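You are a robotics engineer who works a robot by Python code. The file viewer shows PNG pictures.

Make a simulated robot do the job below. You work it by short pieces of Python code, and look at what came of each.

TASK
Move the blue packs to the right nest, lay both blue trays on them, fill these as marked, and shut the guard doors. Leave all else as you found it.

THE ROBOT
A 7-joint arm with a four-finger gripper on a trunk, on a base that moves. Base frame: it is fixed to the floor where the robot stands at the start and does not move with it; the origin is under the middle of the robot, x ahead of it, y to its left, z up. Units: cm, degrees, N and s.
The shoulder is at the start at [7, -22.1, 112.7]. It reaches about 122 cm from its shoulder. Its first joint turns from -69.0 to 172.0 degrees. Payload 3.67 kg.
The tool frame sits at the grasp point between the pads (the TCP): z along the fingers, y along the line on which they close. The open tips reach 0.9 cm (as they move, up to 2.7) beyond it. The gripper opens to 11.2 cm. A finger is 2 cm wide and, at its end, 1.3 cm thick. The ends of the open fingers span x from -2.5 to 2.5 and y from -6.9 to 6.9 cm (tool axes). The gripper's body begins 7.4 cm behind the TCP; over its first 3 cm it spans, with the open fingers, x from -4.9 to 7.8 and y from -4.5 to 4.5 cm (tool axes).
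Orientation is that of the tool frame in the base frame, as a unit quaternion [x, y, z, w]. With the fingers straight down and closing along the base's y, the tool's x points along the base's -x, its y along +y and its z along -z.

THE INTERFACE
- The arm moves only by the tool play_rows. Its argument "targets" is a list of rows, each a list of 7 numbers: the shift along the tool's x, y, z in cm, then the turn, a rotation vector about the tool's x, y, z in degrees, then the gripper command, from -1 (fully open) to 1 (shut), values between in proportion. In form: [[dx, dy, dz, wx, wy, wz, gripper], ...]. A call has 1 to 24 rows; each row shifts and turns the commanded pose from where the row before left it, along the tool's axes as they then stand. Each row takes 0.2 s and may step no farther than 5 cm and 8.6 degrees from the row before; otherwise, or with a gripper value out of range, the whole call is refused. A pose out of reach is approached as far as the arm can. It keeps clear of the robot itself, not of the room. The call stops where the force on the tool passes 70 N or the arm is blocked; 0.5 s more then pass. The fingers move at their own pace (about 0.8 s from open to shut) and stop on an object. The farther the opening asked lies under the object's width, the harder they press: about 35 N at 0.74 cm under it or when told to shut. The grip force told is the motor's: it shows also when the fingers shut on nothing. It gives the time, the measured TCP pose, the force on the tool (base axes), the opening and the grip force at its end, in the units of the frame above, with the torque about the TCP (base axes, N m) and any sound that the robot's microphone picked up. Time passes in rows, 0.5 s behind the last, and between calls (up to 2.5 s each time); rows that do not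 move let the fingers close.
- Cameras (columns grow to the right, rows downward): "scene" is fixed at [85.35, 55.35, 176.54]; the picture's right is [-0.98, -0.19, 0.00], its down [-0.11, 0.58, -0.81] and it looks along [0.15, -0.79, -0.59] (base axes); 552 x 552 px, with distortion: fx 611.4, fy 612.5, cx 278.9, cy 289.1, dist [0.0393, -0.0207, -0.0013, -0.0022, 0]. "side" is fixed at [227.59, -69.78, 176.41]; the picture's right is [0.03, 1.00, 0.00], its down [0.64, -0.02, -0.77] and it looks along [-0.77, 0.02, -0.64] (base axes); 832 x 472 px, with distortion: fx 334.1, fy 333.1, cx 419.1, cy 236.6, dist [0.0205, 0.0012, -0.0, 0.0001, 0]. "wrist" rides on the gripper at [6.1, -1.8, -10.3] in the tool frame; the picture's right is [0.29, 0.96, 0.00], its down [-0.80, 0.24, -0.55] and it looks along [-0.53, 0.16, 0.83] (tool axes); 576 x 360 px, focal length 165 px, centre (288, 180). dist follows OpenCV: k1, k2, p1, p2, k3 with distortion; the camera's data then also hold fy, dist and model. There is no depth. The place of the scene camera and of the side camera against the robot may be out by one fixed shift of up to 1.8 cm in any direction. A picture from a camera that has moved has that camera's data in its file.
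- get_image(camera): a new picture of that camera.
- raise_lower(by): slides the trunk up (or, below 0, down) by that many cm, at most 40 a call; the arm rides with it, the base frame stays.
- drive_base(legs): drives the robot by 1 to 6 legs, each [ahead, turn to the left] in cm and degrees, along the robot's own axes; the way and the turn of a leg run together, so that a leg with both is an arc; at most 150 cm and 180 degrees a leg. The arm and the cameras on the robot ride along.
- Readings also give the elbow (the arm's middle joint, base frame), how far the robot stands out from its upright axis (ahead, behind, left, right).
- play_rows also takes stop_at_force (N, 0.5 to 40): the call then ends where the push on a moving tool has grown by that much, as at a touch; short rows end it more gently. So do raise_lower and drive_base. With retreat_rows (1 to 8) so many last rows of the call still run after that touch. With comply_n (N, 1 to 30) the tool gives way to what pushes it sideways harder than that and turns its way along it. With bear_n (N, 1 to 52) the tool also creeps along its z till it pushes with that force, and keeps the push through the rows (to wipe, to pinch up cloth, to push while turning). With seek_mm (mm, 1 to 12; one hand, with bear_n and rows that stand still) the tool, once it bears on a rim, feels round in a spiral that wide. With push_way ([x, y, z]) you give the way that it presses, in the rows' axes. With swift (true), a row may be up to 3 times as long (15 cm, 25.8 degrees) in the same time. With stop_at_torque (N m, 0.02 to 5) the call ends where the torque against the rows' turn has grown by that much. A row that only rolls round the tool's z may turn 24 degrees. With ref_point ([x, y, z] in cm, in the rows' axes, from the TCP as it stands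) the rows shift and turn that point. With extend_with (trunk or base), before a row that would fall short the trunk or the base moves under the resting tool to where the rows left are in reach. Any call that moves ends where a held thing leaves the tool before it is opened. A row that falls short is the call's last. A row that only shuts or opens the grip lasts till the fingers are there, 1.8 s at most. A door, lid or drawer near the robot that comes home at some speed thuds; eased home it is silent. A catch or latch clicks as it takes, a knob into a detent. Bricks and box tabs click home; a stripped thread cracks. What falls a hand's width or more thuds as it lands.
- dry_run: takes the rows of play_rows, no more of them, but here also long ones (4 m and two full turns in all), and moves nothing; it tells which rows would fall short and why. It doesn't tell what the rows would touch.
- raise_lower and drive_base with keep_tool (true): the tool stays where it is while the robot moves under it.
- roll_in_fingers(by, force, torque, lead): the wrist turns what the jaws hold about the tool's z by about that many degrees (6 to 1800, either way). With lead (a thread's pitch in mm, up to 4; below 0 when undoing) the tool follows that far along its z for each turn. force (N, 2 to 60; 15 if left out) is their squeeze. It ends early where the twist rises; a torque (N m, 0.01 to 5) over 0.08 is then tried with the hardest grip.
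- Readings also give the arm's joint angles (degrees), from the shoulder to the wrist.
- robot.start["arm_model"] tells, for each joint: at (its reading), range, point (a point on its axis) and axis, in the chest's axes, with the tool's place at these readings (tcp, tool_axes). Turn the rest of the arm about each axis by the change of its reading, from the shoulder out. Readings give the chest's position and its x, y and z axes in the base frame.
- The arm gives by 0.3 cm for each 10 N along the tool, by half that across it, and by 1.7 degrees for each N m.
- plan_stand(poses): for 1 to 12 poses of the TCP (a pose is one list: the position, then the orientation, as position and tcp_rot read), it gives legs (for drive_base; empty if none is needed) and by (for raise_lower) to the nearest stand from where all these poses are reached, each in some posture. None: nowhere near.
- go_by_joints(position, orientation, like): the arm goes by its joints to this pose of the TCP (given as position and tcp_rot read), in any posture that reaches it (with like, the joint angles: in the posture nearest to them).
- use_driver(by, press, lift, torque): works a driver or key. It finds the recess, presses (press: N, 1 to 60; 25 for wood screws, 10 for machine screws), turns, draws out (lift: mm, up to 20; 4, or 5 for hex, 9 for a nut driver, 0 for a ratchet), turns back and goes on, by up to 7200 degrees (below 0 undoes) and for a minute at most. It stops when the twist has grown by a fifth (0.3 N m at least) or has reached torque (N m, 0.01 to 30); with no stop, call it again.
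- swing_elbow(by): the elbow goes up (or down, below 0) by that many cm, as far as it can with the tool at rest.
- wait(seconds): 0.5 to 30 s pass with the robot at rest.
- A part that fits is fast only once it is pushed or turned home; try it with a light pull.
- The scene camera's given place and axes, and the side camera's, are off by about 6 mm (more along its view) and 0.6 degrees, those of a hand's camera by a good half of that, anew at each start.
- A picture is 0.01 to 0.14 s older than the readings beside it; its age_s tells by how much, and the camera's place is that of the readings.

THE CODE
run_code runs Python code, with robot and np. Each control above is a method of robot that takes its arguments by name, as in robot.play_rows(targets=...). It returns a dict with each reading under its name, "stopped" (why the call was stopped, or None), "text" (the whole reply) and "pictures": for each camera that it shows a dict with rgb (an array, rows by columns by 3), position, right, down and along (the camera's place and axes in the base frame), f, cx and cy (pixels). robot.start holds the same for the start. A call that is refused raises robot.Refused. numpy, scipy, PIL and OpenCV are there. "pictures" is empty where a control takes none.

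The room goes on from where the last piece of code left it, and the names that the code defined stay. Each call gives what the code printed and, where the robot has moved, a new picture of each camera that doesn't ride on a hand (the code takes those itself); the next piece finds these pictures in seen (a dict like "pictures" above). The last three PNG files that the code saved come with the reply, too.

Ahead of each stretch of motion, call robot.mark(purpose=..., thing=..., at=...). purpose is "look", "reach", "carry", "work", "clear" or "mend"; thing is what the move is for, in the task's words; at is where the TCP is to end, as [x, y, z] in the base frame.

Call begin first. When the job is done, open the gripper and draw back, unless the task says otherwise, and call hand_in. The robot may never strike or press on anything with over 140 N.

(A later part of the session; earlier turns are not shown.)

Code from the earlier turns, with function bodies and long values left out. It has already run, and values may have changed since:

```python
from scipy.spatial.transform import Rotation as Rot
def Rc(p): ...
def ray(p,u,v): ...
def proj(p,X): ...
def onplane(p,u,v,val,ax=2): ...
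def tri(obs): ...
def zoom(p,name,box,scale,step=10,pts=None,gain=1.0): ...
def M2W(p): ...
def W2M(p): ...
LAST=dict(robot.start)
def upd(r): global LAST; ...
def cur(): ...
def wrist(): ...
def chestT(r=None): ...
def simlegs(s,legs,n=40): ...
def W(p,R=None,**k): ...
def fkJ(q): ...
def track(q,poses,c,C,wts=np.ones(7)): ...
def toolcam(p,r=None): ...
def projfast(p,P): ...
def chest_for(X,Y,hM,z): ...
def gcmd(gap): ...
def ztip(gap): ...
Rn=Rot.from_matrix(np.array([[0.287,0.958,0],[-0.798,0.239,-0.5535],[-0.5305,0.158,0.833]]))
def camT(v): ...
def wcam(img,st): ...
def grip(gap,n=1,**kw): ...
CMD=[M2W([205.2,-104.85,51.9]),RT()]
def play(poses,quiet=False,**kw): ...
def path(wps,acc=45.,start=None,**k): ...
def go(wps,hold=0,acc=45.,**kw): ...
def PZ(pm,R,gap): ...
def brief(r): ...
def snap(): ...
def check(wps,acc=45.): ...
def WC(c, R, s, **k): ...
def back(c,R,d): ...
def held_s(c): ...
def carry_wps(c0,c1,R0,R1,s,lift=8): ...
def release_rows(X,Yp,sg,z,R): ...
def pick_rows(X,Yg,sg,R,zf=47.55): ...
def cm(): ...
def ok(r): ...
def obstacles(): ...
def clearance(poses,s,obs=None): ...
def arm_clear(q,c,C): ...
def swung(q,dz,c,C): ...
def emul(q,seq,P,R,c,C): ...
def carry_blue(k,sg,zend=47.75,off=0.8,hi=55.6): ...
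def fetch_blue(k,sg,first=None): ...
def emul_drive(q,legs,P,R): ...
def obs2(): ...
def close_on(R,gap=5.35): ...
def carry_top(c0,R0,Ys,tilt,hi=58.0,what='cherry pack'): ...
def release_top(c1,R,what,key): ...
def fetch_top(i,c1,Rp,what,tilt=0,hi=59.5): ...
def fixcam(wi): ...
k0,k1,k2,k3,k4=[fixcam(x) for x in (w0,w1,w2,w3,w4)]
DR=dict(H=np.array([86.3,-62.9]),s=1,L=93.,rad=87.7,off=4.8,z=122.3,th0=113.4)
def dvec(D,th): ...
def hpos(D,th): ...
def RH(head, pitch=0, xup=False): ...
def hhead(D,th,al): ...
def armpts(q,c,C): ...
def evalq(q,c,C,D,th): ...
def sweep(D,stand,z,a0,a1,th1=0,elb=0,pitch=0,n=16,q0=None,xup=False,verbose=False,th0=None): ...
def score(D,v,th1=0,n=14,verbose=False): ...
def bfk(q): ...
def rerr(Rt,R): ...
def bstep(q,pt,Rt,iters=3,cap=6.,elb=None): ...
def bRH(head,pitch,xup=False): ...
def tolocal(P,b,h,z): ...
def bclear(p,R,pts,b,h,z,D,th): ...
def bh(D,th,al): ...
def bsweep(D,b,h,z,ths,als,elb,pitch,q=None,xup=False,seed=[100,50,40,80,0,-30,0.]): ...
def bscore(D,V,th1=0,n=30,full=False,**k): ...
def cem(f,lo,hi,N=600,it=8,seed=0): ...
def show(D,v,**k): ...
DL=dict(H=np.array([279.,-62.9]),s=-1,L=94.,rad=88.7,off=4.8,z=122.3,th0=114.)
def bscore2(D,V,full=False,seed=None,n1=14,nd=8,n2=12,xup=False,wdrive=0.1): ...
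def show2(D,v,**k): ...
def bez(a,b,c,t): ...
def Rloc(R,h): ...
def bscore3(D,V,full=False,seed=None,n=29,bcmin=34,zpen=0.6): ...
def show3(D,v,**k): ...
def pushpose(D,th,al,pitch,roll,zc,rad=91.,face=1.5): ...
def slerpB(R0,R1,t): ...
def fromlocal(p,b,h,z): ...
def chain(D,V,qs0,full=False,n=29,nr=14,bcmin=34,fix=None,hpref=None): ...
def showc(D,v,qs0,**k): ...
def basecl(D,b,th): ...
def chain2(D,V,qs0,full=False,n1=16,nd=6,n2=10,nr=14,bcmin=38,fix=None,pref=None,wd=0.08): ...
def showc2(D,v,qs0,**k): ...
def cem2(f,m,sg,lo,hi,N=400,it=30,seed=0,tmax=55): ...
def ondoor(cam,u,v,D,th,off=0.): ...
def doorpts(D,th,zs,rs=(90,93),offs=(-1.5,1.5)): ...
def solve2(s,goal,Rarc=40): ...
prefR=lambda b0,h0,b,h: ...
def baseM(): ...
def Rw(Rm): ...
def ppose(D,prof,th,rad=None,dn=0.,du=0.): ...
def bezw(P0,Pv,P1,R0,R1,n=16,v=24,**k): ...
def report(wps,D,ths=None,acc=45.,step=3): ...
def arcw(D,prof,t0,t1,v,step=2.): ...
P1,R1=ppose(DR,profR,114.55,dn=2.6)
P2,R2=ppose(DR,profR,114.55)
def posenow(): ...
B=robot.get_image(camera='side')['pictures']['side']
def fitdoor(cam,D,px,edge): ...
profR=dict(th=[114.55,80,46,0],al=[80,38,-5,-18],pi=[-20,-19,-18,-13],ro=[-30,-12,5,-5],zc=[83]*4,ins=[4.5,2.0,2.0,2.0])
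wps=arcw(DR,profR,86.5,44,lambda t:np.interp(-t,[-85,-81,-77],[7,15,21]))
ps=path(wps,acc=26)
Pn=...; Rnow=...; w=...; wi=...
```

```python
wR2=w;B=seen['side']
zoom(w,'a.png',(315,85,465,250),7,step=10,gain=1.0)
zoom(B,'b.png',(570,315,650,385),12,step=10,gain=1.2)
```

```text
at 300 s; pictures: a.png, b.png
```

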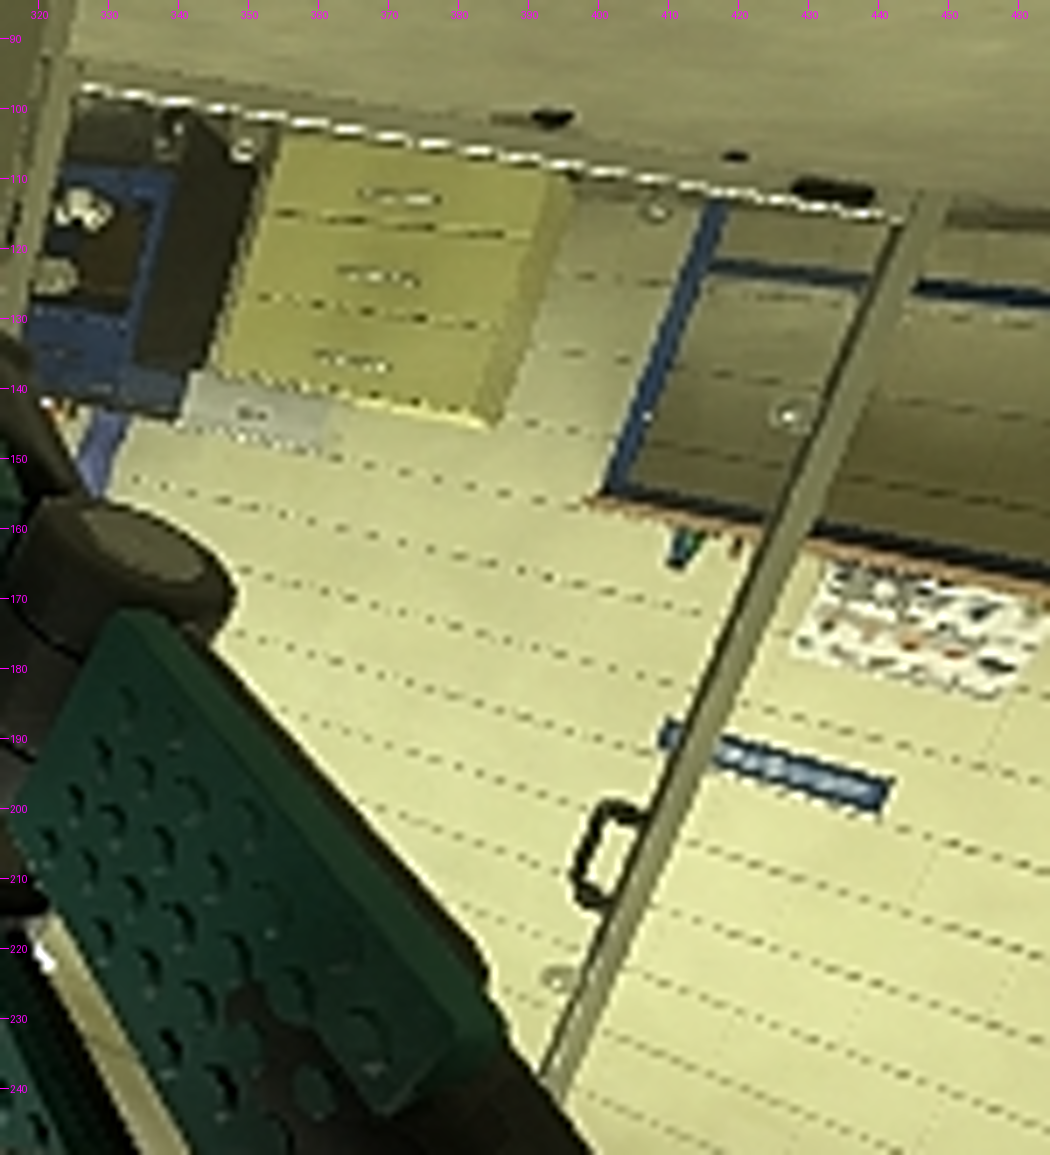

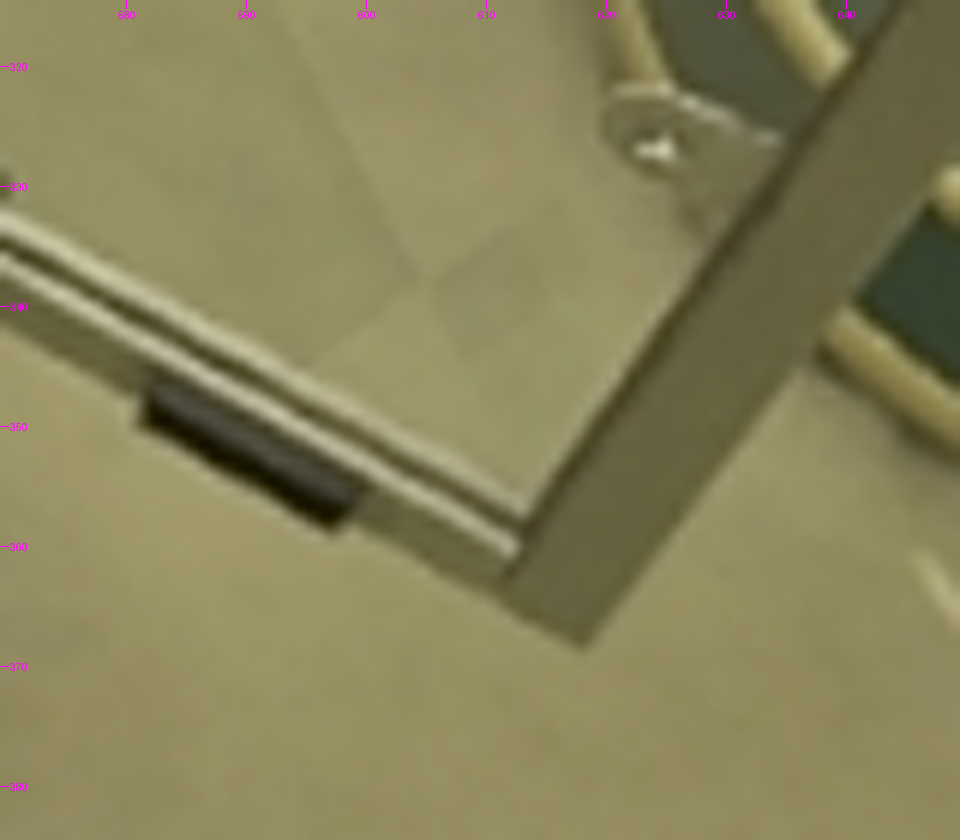

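```python
for z in (44.5,45,45.5):
    p=W2M(onplane(B,618,368.7,z))-[0.4,-0.75,0];d=p[:2]-DR['H'];print(z,'R corner',p.round(1),np.linalg.norm(d).round(1),np.degrees(np.arctan2(d[1],d[0])+np.arcsin(4/94)).round(1))
    print('   L free',W2M(onplane(w,449.5,112,z)).round(1),'L hinge end',W2M(onplane(w,321.5,93,z)).round(1),'strike',W2M(onplane(w,433.5,111.5,z+1.5)).round(1))
X,e=tri([(w,427,143.5),(k2,487,268)]);print('clamp',W2M(X).round(1),e)
X,e=tri([(w,433.5,111.5),(k3,297,241)]);print('strike',W2M(X).round(1),e)
X,e=tri([(w,321.5,93),(k4,264,217)]);print('hinge end',W2M(X).round(1),e)
X,e=tri([(w,349,106),(k3,234,208.5),(k4,291.5,243)]);print('clamp low',W2M(X).round(1),e)
# step options
q=np.array(LAST['joint angles']);s0=baseM();CMD[0],CMD[1]=Pn,Rnow
profR['ins']=[4.5,2.0,1.6,1.4]
for lg in ([[26,30]],[[30,22]],[[33,16]],[[30,30]],[[35,25]]):
    qq=q.copy();pa=simlegs(s0,lg,n=10);mb=99
    for X,Y,h in pa:
        c,C=chest_for(X,Y,h,128.6);qq=track(qq,[(Pn,Rnow,0)],c,C)[-1][0];mb=min(mb,evalq(qq,c,C,DR,42)[1])
    ps=[(M2W(a),b,0) for a,b in (ppose(DR,profR,t) for t in np.linspace(42,-1,20))];o=track(qq,ps,c,C)
    print(lg,pa[-1].round(0),qq.round(0),'body',round(mb),'base-door',basecl(DR,pa[-1:,:2],np.array([42.])).round(0),'end',o[-1][0].round(0),round(max(x[1] for x in o),1))
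```

```text
44.5 R corner [158.6  -1.7  44.5] 93.9 43.1
   L free [304.2  22.1  44.5] L hinge end [269.1 -59.8  44.5] strike [298.9  13.3  46. ]
45 R corner [158.8  -2.1  45. ] 93.8 42.8
   L free [301.9  21.9  45. ] L hinge end [267.3 -58.8  45. ] strike [296.6  13.3  46.5]
45.5 R corner [159.1  -2.4  45.5] 93.8 42.6
   L free [299.5  21.7  45.5] L hinge end [265.5 -57.8  45.5] strike [294.2  13.2  47. ]
clamp [314.9  17.3  66.5] [0.36, 0.36]
strike [308.7  13.6  43.9] [0.0, 0.0]
hinge end [272.8 -61.8  43.5] [0.01, 0.01]
clamp low [283.4 -40.9  49.2] [0.35, 0.62, 0.5]
[[26, 30]] [131.  52. -48.] [ 71.  50.  42. 134. -40.  88. -55.] body 18 base-door [59.] end [ 68.  10.  60.  11.   2.  27. -59.] 0.3
[[30, 22]] [131.  48. -56.] [ 69.  39.  43. 134. -38.  91. -59.] body 14 base-door [54.] end [ 69.   3.  62.  15.  -0.  31. -62.] 0.0
[[33, 16]] [131.  44. -62.] [ 68.  32.  44. 133. -37.  92. -62.] body 11 base-door [52.] end [ 68.  -4.  64.  16.  -2.  33. -64.] 0.0
[[30, 30]] [133.  49. -48.] [ 68.  48.  41. 136. -43.  93. -56.] body 15 base-door [55.] end [ 73.  21.  60.  38.  -0.  42. -58.] 0.0
[[35, 25]] [134.  44. -53.] [ 65.  41.  41. 137. -43.  98. -60.] body 10 base-door [50.] end [ 74.  19.  63.  47.  -2.  49. -61.] 0.0
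at 300 s; pictures: none, as the robot has not moved
```

```python
for lg in ([[30,36]],[[31,42]],[[29,40]],[[32,34]]):
    qq=q.copy();pa=simlegs(s0,lg,n=10);mb=99
    for X,Y,h in pa:
        c,C=chest_for(X,Y,h,128.6);qq=track(qq,[(Pn,Rnow,0)],c,C)[-1][0];mb=min(mb,evalq(qq,c,C,DR,42)[1])
    ps=[(M2W(a),b,0) for a,b in (ppose(DR,profR,t) for t in np.linspace(42,-1,20))];o=track(qq,ps,c,C)
    print(lg,pa[-1].round(0),qq.round(0),'body',round(mb),'base-door',basecl(DR,pa[-1:,:2],np.array([42.])).round(0),'end',o[-1][0].round(0),round(max(x[1] for x in o),1))
```

```text
[[30, 36]] [135.  50. -42.] [ 67.  55.  38. 137. -46.  95. -54.] body 16 base-door [55.] end [ 75.  31.  58.  46.  -1.  45. -55.] 0.0
[[31, 42]] [136.  50. -36.] [ 65.  61.  36. 139. -50.  98. -51.] body 16 base-door [54.] end [ 77.  41.  55.  54.  -2.  48. -52.] 0.0
[[29, 40]] [135.  51. -38.] [ 67.  60.  37. 138. -47.  95. -52.] body 17 base-door [56.] end [ 75.  36.  56.  47.  -1.  44. -53.] 0.0
[[32, 34]] [135.  48. -44.] [ 66.  52.  39. 138. -46.  97. -55.] body 14 base-door [53.] end [ 75.  30.  59.  50.  -1.  47. -56.] 0.0
at 300 s; pictures: none, as the robot has not moved
```

```python
robot.mark(purpose='work',thing='right guard door',at=[float(x) for x in Pn.round(1)])
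r=upd(robot.drive_base(legs=[[30,37]],keep_tool=True));brief(r);print(baseM().round(1))
Pn,Rnow,wi=posenow();w=fixcam(wi);print('now',W2M(Pn).round(2),'cmd',cm().round(2),np.degrees((Rnow*CMD[1].inv()).as_rotvec()).round(2))
DR['L']=93.8
zoom(w,'a.png',(0,0,576,360),2.4,step=40,pts=proj(w,doorpts(DR,42.8,[70,74,78,80,90],rs=(90.8,93.8),offs=(-1,))))
```

```text
t 306.5 stop None | M [151.9    2.36  81.76] F [-0.1, -0.1, 0.3] Mo [-0.02, 0.01, -0.01] gap 0.0 gf 29.0
   q [66.4, 55.0, 38.0, 137.4, -45.6, 97.0, -53.6] elbowM [119. -21. 113.] base [128.8, 63.53, -35.1] chest z 128.95 
[134.9  49.2 -41.3]
now [152.13   2.26  81.8 ] cmd [151.84   2.67  81.74] [-0.39  0.26 -0.29]
at 307 s; pictures: scene, side, a.png
```

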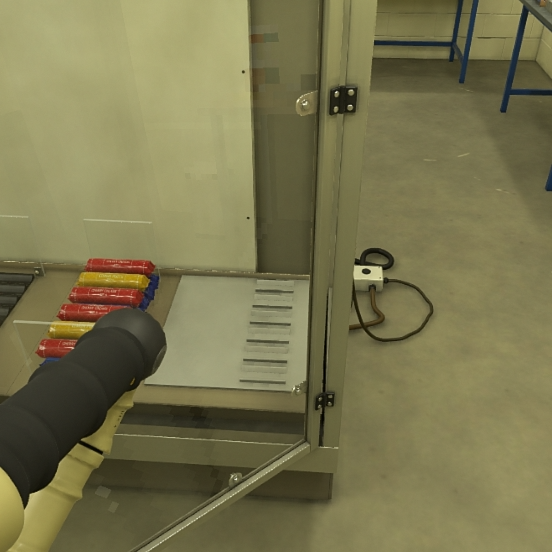

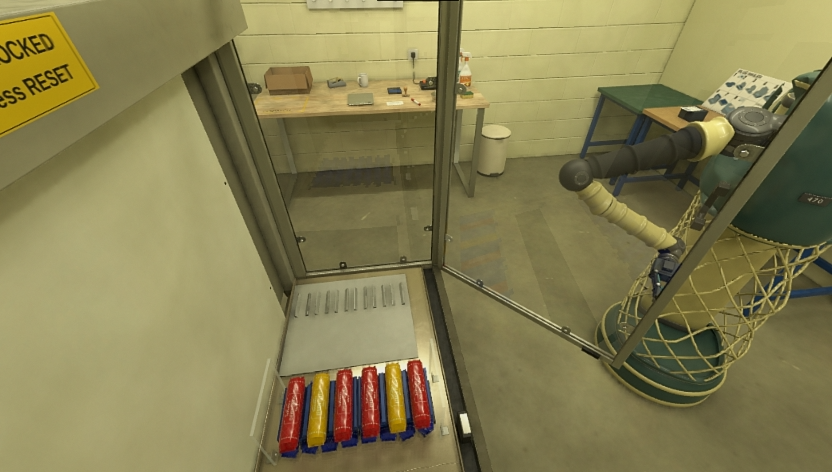

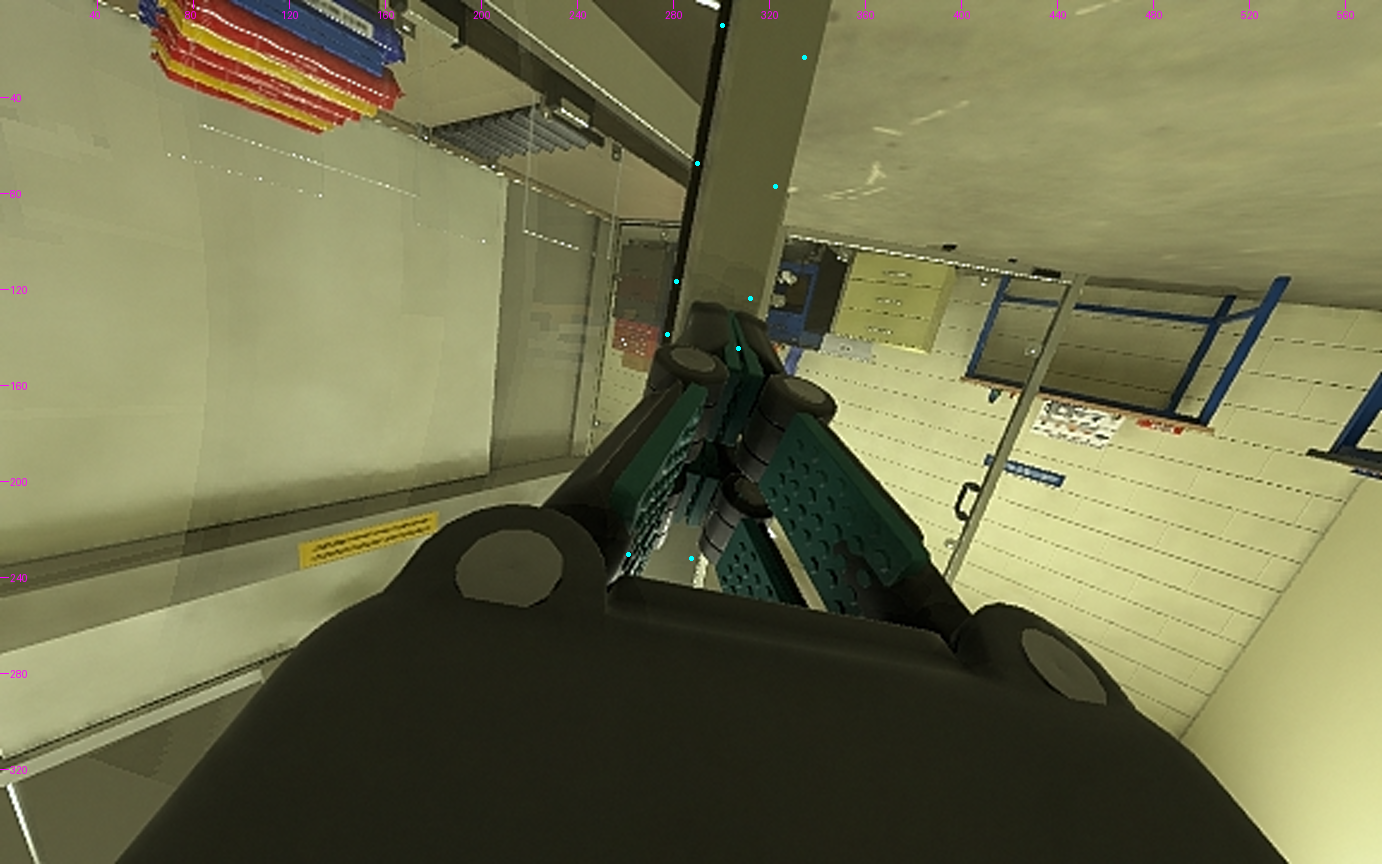

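```python
CMD[0],CMD[1]=Pn,Rnow
def sweepcheck(D,prof,ths):
    c,C=chestT();ps=[(M2W(a),b,0) for a,b in (ppose(D,prof,t) for t in ths)];o=track(LAST['joint angles'],ps,c,C)
    for t,x in zip(ths,o): print(round(t,1),x[0].round(0),round(x[1],1),W2M(x[2]).round(0),np.round(evalq(x[0],c,C,D,t),1))
sweepcheck(DR,profR,np.r_[43.5,42,40,np.arange(36,-1,-4)])
wps=arcw(DR,profR,43.2,4,lambda t:np.interp(-t,[-42,-38,-34,-14,-6],[7,15,20,20,9]))
ps=path(wps,acc=24);print(len(ps));check(wps,acc=24)
```

```text
43.5 [ 66.  54.  39. 137. -45.  98. -54.] 0.0 [120. -22. 113.] [ 7.5 15.1  6.9]
42.0 [ 68.  54.  40. 136. -42.  96. -54.] 0.0 [121. -22. 114.] [ 8.3 16.7  8.2]
40.0 [ 69.  54.  42. 134. -38.  95. -53.] 0.0 [121. -22. 115.] [ 9.5 19.  10.2]
36.0 [ 72.  53.  46. 129. -32.  91. -53.] 0.0 [123. -23. 116.] [11.9 24.2 14.7]
32.0 [ 75.  52.  48. 124. -27.  87. -53.] 0.0 [124. -23. 118.] [14.5 29.8 20.1]
28.0 [ 77.  51.  50. 118. -22.  83. -52.] 0.0 [125. -23. 119.] [17.  33.3 26.2]
24.0 [ 78.  49.  52. 111. -18.  79. -52.] 0.0 [127. -23. 119.] [18.8 33.2 32.9]
20.0 [ 79.  48.  53. 104. -15.  75. -52.] 0.0 [128. -23. 120.] [20.8 33.1 40. ]
16.0 [ 80.  46.  55.  96. -12.  71. -52.] 0.0 [130. -23. 120.] [22.9 32.9 44.4]
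12.0 [ 80.  44.  55.  87.  -9.  66. -53.] 0.0 [132. -23. 120.] [23.  32.6 49.1]
8.0 [ 79.  41.  56.  77.  -7.  61. -53.] 0.0 [134. -23. 119.] [22.9 32.2 54.2]
4.0 [ 78.  38.  57.  66.  -5.  55. -53.] 0.0 [137. -22. 118.] [22.8 31.7 59.9]
0.0 [ 76.  34.  57.  52.  -2.  48. -54.] 0.0 [140. -20. 116.] [22.7 30.9 50.2]
23
model: n 23 q [ 78.  38.  57.  66.  -5.  55. -53.] err 0.0 elbow [137. -22. 118.] min z 114 | dry: every row is in reach
at 307 s; pictures: scene, side
```

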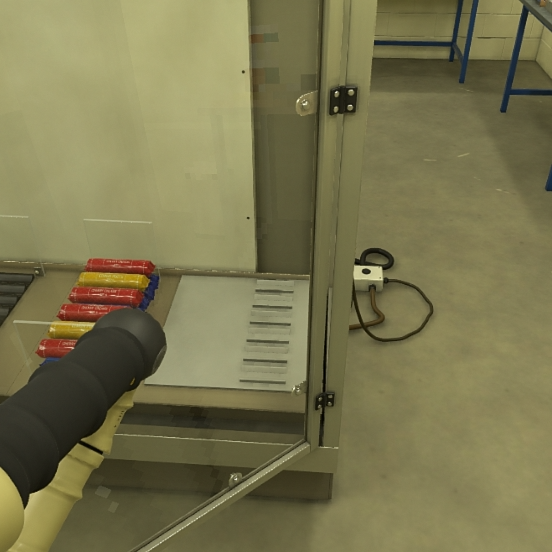

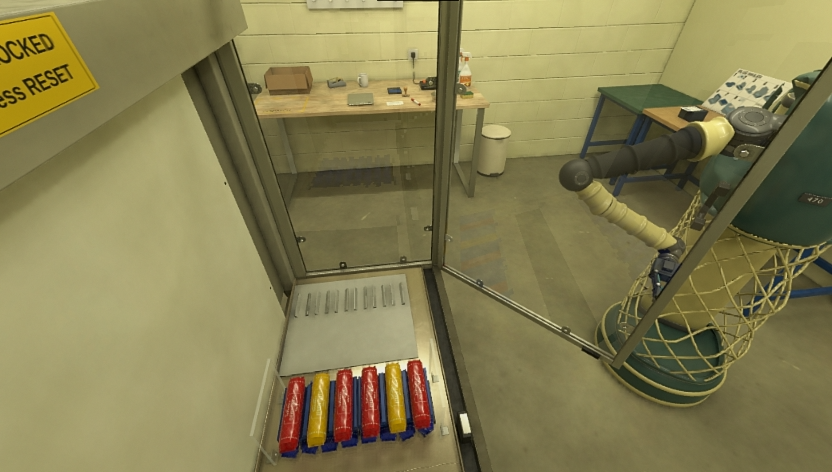

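```python
robot.mark(purpose='work',thing='right guard door',at=[float(x) for x in ps[-1][0].round(1)])
r=go(wps,acc=24)
Pn,Rnow,wi=posenow();w=fixcam(wi);print('now',W2M(Pn).round(2),'cmd',cm().round(2))
zoom(w,'a.png',(0,0,576,360),2.4,step=40,pts=proj(w,doorpts(DR,3.5,[70,74,78,80,90],rs=(90.8,93.8),offs=(-1,))))
B=robot.get_image(camera='side')['pictures']['side'];zoom(B,'b.png',(420,380,540,472),9,step=10,gain=1.3)
```

```text
t 312.2 stop None | M [179.22 -54.31  81.81] F [0.3, 0.8, 0.4] Mo [0.0, -0.02, 0.01] gap 0.0 gf 28.0
   q [78.5, 38.2, 56.2, 66.2, -4.0, 55.0, -53.5] elbowM [137. -22. 118.] base [128.79, 63.53, -35.1] chest z 128.82 
   meas-cmd [-0.15  0.   -0.14] [0.3 0.2 0. ]
now [179.22 -54.3   81.92] cmd [179.38 -54.31  81.95]
at 312 s; pictures: scene, side, a.png, b.png
```

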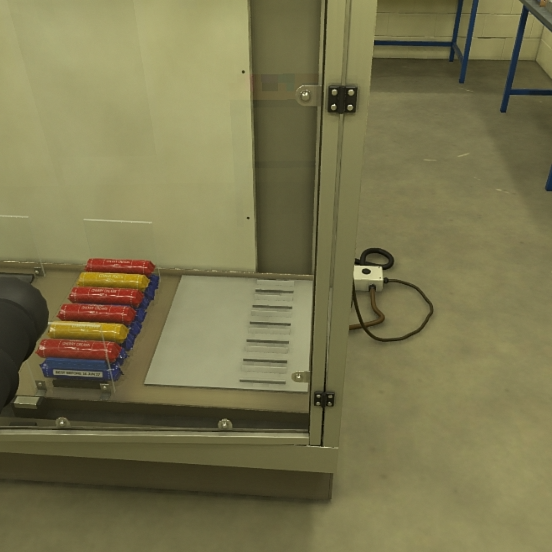

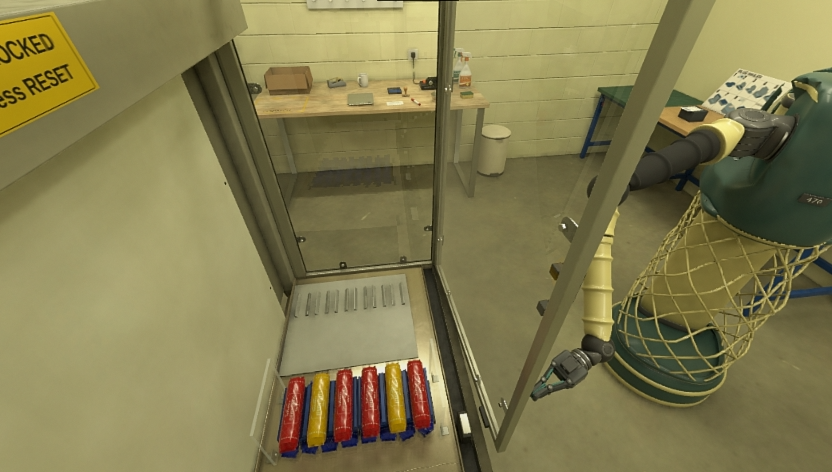

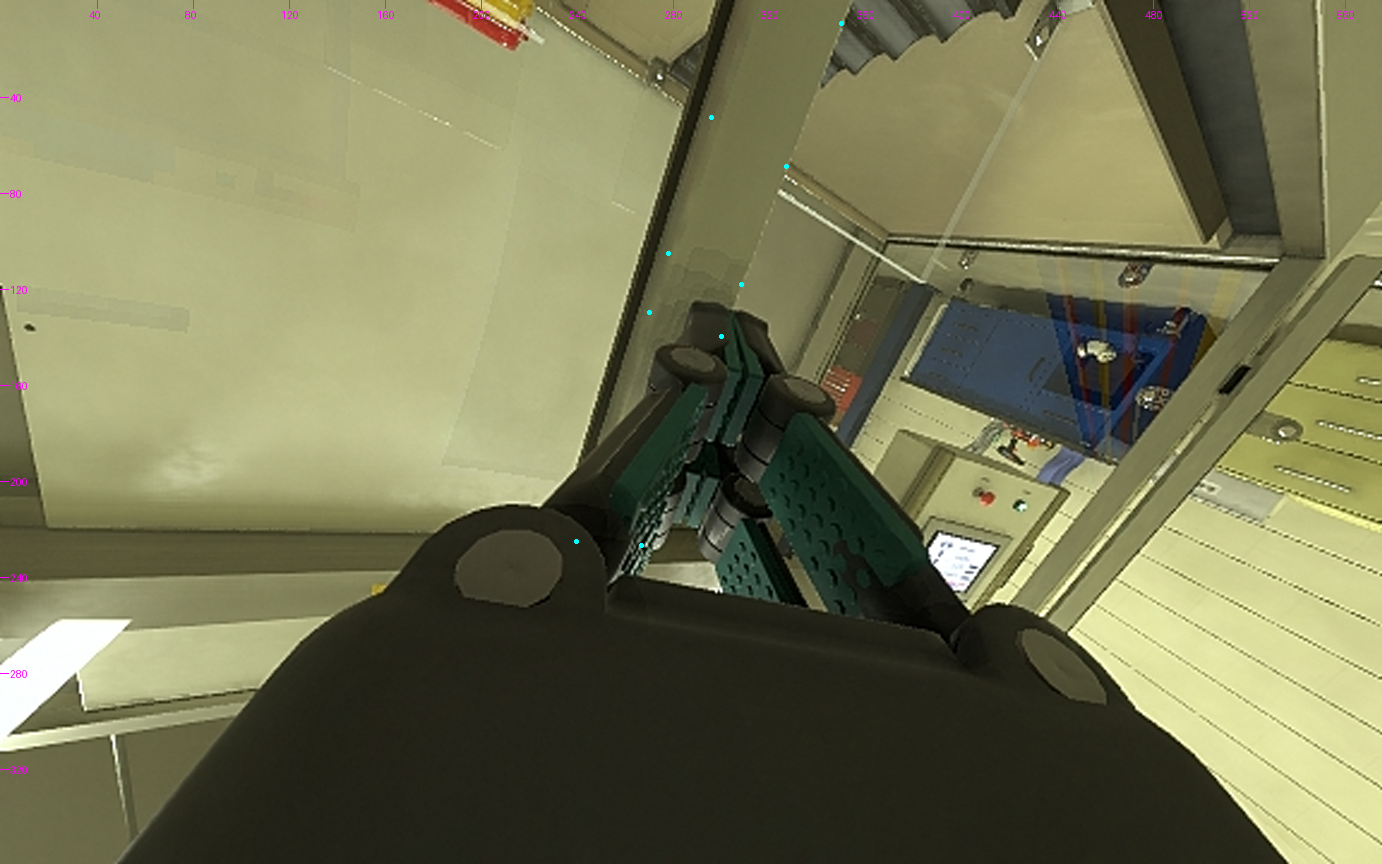

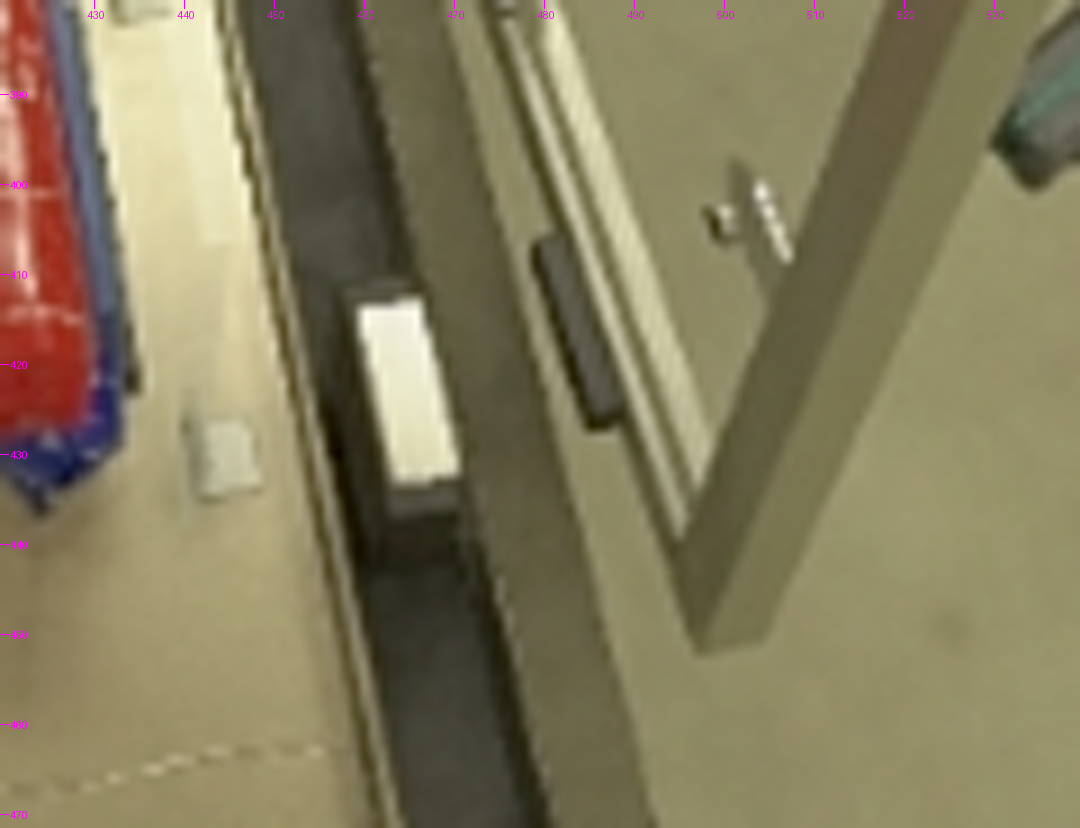

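```python
CMD[0],CMD[1]=Pn,Rnow
ths=np.r_[np.arange(3.7,1.2,-0.3),np.arange(1.05,-0.9,-0.16)];print(len(ths))
ps=[]
for t in ths:
    P,R=ppose(DR,profR,t,rad=DR['L']-np.interp(-t,[-4,-1.5],[1.45,2.2]));ps.append((M2W(P),R,1.0))
print(W2M(ps[0][0]).round(2),W2M(ps[-1][0]).round(2))
robot.mark(purpose='work',thing='right guard door',at=[float(x) for x in M2W(ppose(DR,profR,0)[0]).round(1)])
r=play(ps,stop_at_force=15);print(r['text'])
Pn,Rnow,wi=posenow();w=fixcam(wi)
B=robot.get_image(camera='side')['pictures']['side'];zoom(B,'b.png',(420,380,540,472),9,step=10,gain=1.3)
A=robot.get_image(camera='scene')['pictures']['scene'];zoom(A,'c.png',(0,370,360,490),4,step=20,gain=1.3)
```

```text
22
[179.29 -54.81  81.96] [178.95 -62.16  82.  ]
t 317.0 stop stopped in row 21: the force on the tool changed by as much as was asked; the commanded pose now lies on the row's line, as far along as the tool got | M [178.88 -60.9   81.79] F [-0.3, 3.3, 0.8] Mo [-0.07, 0.01, 0.02] gap 0.0 gf 28.1
   q [75.6, 34.3, 57.4, 52.2, -2.6, 48.9, -53.3] elbowM [140. -21. 116.] base [128.8, 63.53, -35.1] chest z 129.15 {'heard': 'click'}
   meas-cmd [0. 0. 0.] [0. 0. 0.]
clock: 317.0
position: [184.41, -41.22, 81.79]
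tcp_rot: [0.398, 0.671, -0.364, 0.509]
wrist_force: [-0.3, 3.3, 0.8]
moment: [-0.07, 0.01, 0.02]
finger_gap: 0.0
finger_force: 28.1
joint angles: [75.6, 34.3, 57.4, 52.2, -2.6, 48.9, -53.3]
elbow: [141.08, -5.31, 116.3]
joints allow a turn about the tool's z of: [270.0, -360.0]
trunk travel left (down, up): [-73.9, 10.1]
robot x, y, heading: [128.8, 63.53, -35.1]
stands out: [109.1, 28.0, 30.0, 58.2]
chest position: [128.64, 63.46, 129.15]
chest axes: [[0.8177, -0.5756, -0.0001], [0.5756, 0.8177, 0.0002], [0.0, -0.0003, 1.0]]
heard: click
stopped in row 21: the force on the tool changed by as much as was asked; the commanded pose now lies on the row's line, as far along as the tool got
at 317 s; pictures: scene, side, b.png, c.png
```

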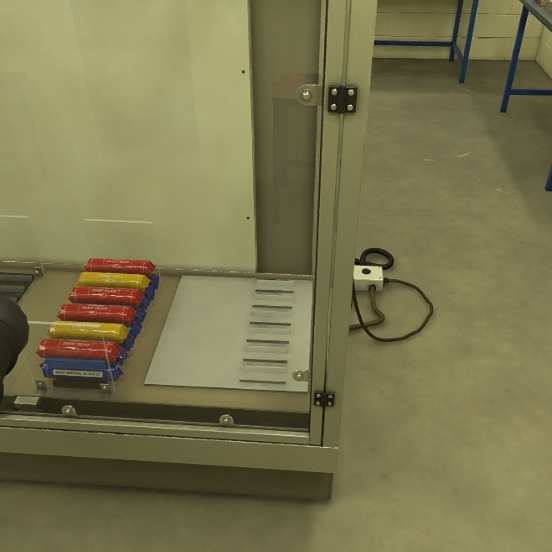

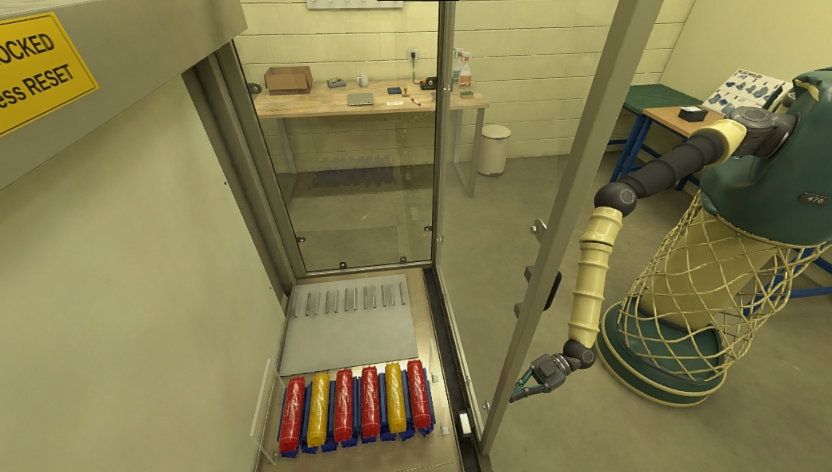

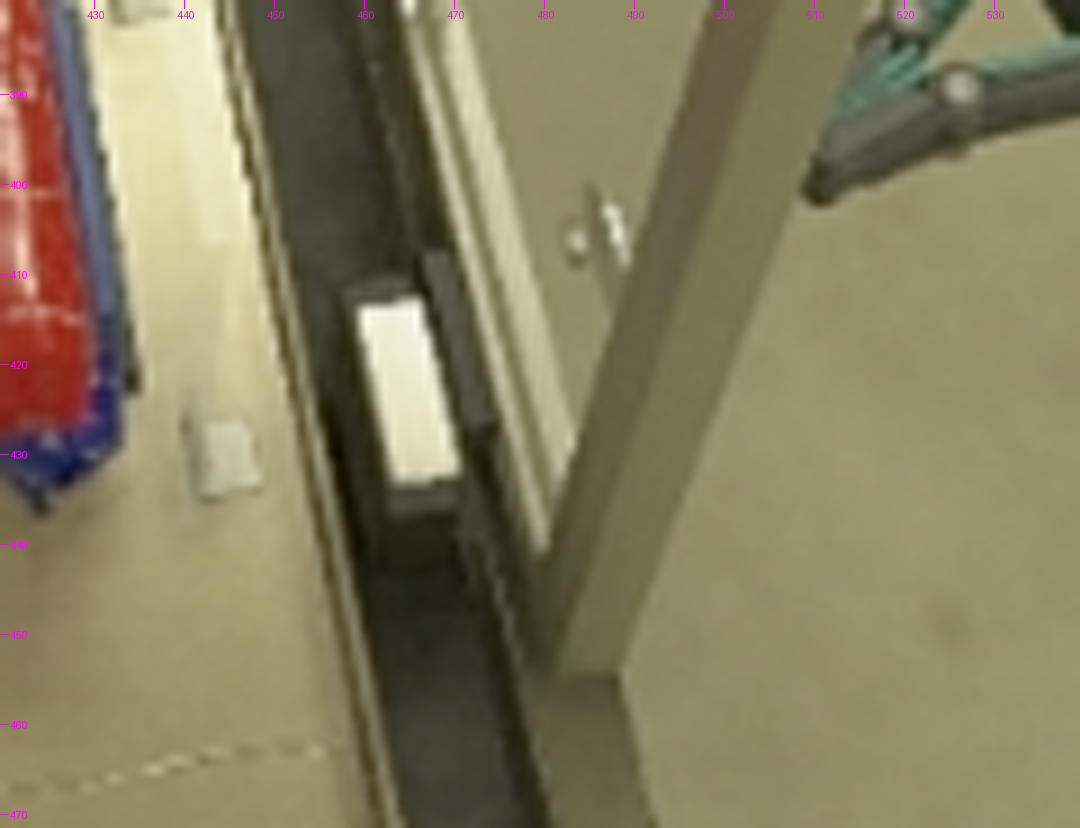

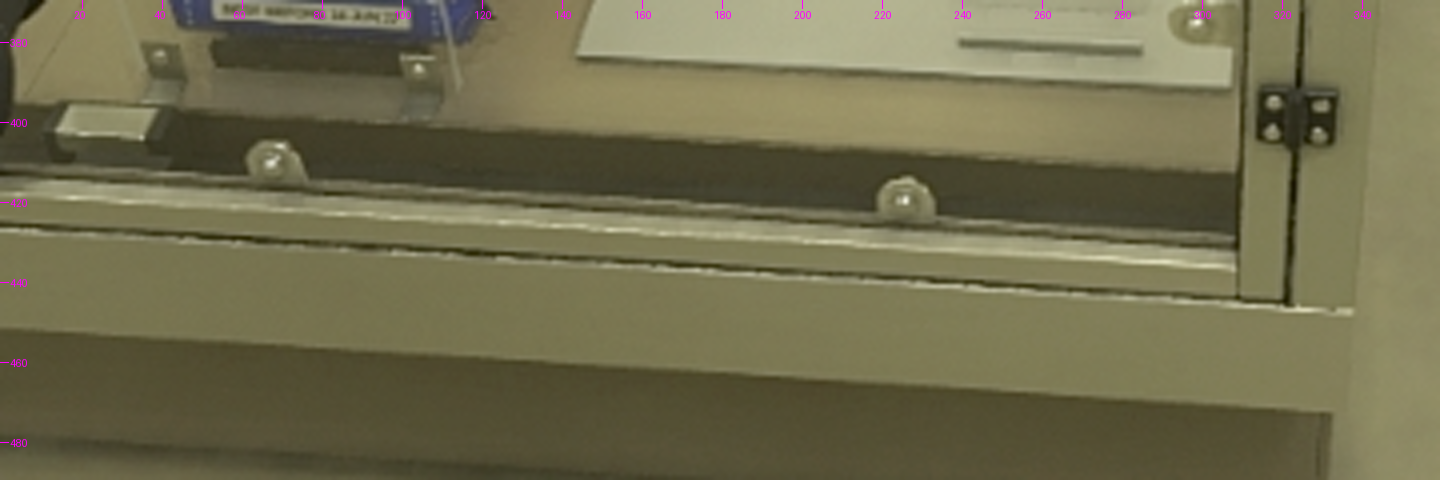

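```python
wR3=w;zoom(w,'a.png',(470,70,576,210),8,step=10,gain=1.2)
zoom(wR2,'b.png',(400,90,470,180),12,step=10,gain=1.2)
```

```text
at 317 s; pictures: a.png, b.png
```

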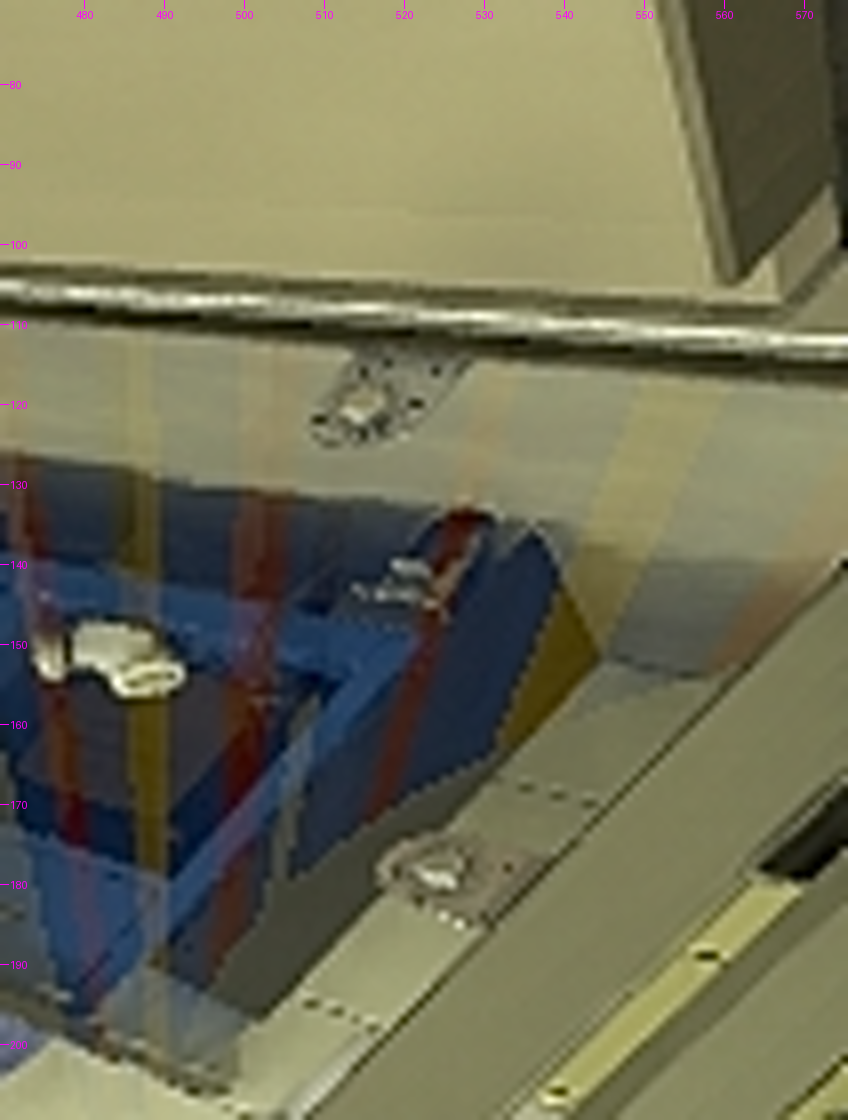

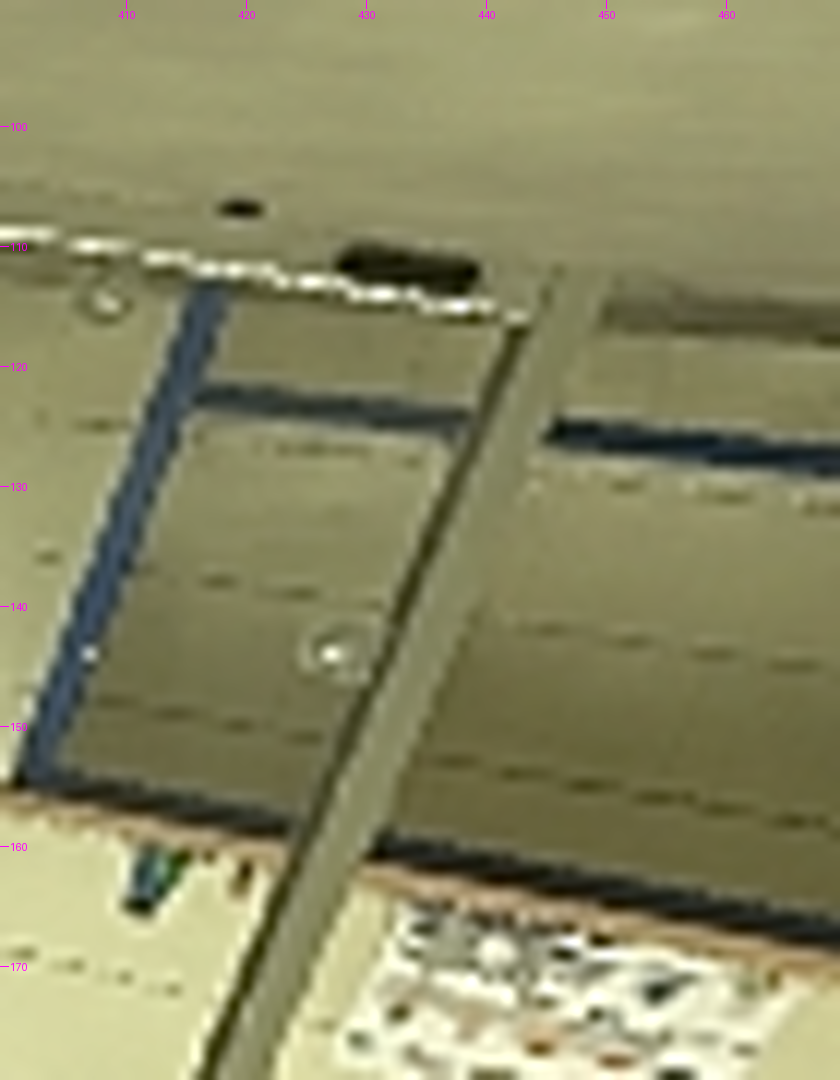

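```python
DL.update(H=np.array([275.6,-62.9]),L=93.8,th0=117.)
for cam in (wR2,k2,k3): print(proj(cam,doorpts(DL,117,[44.5],rs=(93.8,),offs=(-4,-1))).round(1))
CMD[0],CMD[1]=Pn,Rnow;c,C=chestT();print('local',(C.T@(Pn-c)).round(0),(C.T@Rnow.as_matrix()).round(2))
def retr(ploc,head,pitch,roll):
    R=bRH(np.array([float(head)]),np.array([float(pitch)]))[0]@Rot.from_euler('z',roll,degrees=True).as_matrix()
    c,C=chestT();wps=[W(cm()+[0,8,0],b=6),dict(p=c+C@np.array(ploc,float),R=Rot.from_matrix(C@R))]
    o=track(LAST['joint angles'],path(wps),c,C);return wps,o[-1][0]
for a in (([58,-30,-50],-40,-45,0),([58,-30,-50],-60,-45,30),([60,-25,-50],-70,-50,60),([60,-25,-50],-70,-50,-30)):
    print(a,retr(*a)[1].round(0))
qL=retr([60,-25,-50],-60,-45,20)[1]
lo9=np.array([126,45,-40,129,80,50,-60,-35,-55,-60,-40,-90,-90,95,-70,-20.]);hi9=np.array([148,90,85,129.1,106,92,60,40,15,15,15,90,90,150,-5,20.])
g=[131,68,62,129.05,82,80,-10,-20,-40,-12,-25,0,0,112,-25,0];sg=[3,4,12,.01,4,6,12,8,10,10,8,35,35,8,10,6]
b1=cem2(lambda V:chain(DL,V,qL),g,sg,lo9,hi9,N=400,it=50,tmax=50);showc(DL,b1[1],qL)
```

```text
[[447.3 115.1]
 [444.3 115.7]]
[[466.9 237.5]
 [466.8 239.5]]
[[304.4 247.7]
 [301.8 249.2]]
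local [106. -54. -47.] [[-0.23  0.5   0.83]
 [ 0.04  0.86 -0.51]
 [-0.97 -0.09 -0.22]]
([58, -30, -50], -40, -45, 0) [ 75.  52.  59. 126.  19.  93. -47.]
([58, -30, -50], -60, -45, 30) [ 63.  50.  76. 121.  27. 106. -10.]
([60, -25, -50], -70, -50, 60) [ 53.  44.  93. 116.  31. 113.  20.]
([60, -25, -50], -70, -50, -30) [ 75.  41.  66. 116.  46. 102. -55.]
score [-39.6] stand [[223.9  54. ]] [17.6] {'Pv': array([[327.,  52.,  91.]]), 'Pp': array([[325.,  26.,  86.]]), 'P0': array([[289.,  48.,  79.]])} 
 v [127.8, 66.1, 83.7, 129.0, 82.9, 92.0, -38.8, -27.6, -51.6, 15.0, -9.4, -11.6, -45.5, 125.2, -6.6, 8.2]
   [ 68.  43.  82. 107.  39. 105. -25.] [  0.  29.  24. 114.   0.   0.   0.]
   [ 73.  38.  88.  82.  51. 103. -36.] [  0.  25.  23. 116.   0.   0.   0.]
   [ 74.  34.  90.  58.  57. 103. -46.] [  0.  19.  23. 117.   0.   0.   0.]
   [ 73.  32.  92.  36.  61. 103. -54.] [  0.  12.  22. 116.   0.   0.   0.]
   [ 71.  48.  92.  57.  62. 104. -49.] [  0.   5.  24. 117.  91.  92. -52.]
   [ 81.  52.  64.  90.  94. 112.  -6.] [  0.   1.  25. 122.  64.  58. -34.]
   [ 73.  59.  62. 114. 108. 108.  19.] [  0.   1.  25. 119.  35.  29. -21.]
   [ 60.  68.  52. 131. 101.  95.  28.] [  0.   6.  21. 116.  13.   6. -11.]
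   [ 41.  74.  38. 132.  79.  80.  24.] [  0.  22.  19. 115.  12. -11.  -5.]
   [ 22.  72.  28. 116.  61.  61.  18.] [  0.  23.  25. 111.  23. -22.  -3.]
   [-2. 62. 26. 87. 49. 41. 20.] [  0.  22.  23. 103.  28. -28.  -4.]
   [-38.  47.  28.  35.  54.  20.  20.] [  0.  22.  19. 102.  29. -28.  -9.]
at 317 s; pictures: none, as the robot has not moved
```

```python
lo10=np.array([126,60,-50,129,80,50,-20,-30,-55,-50,-40,-90,-90,-90,100,-70,-10,20,-90,-70.]);hi10=np.array([165,110,85,129.1,106,85,60,40,10,10,10,90,90,90,150,0,20,80,90,70.])
prefL=lambda b0,h0,b,h: 0.02*np.linalg.norm(b0-[135,49],axis=1)
g=[145,85,40,129.05,83,80,10,0,-35,-20,-15,0,0,0,112,-25,0,50,35,-40]
b2=cem2(lambda V:chain2(DL,V,qL,pref=prefL),g,[6,6,20,.01,4,4,12,12,10,10,10,35,35,35,8,10,5,8,15,20],lo10,hi10,N=400,it=50,tmax=55);showc2(DL,b2[1],qL,pref=prefL)
```

```text
score [-29.9] {'A': [286.0, 102.0, -67.0], 'B': [279.0, 15.0, -121.0], 'Pv': [316.0, 29.0, 73.0], 'Pp': [325.0, 29.0, 84.0], 'P0': [286.0, 37.0, 79.0], 'bc': 46.0} 
 v [165.0, 93.5, 26.1, 129.0, 83.4, 83.7, 48.2, -29.9, -37.5, -8.1, -17.8, 14.7, 14.4, 12.2, 100.0, -5.4, -10.0, 56.4, 90.0, -53.8]
   1 [ 65.  35.  77. 109.  31. 109. -20.] [  0.  30.  22. 109.   0. 117.]
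   5 [ 66.  20.  78.  92.  33. 108. -26.] [  0.  19.  20. 108.   0. 117.]
   9 [ 68.   8.  79.  78.  34. 107. -32.] [  0.  13.  17. 109.   0. 117.]
   13 [ 71.   1.  79.  70.  35. 108. -37.] [  0.  15.  16. 112.   0. 117.]
   14 [ 73.   8.  79.  68.  34. 100. -42.] [  0.  13.  18. 113.  85. 117.]
   19 [ 74.  40.  64. 114.  17. 109. -30.] [  0.  13.  23. 116.  74.  97.]
   24 [ 81.  74.  43. 121. -17.  87. -31.] [  0.  20.  26. 124.  62.  77.]
   29 [ 83.  87.  40.  89. -48.  55.  -6.] [  0.  22.  26. 126.  49.  56.]
   32 [ 80.  95.  37. 113. -77.  58. -11.] [  0.  22.  25. 127.  49.  56.]
   35 [  68.   99.   28.  123. -112.   63.  -11.] [  0.  22.  25. 128.  49.  56.]
   40 [ 82.  75.  46. 100. -73.  40.  -8.] [  0.  23.  26. 124.  16.  28.]
   45 [ 77.  28.  54.  40. -44.  18.  -5.] [  0.  20.  22. 116.  34.   0.]
at 317 s; pictures: none, as the robot has not moved
```

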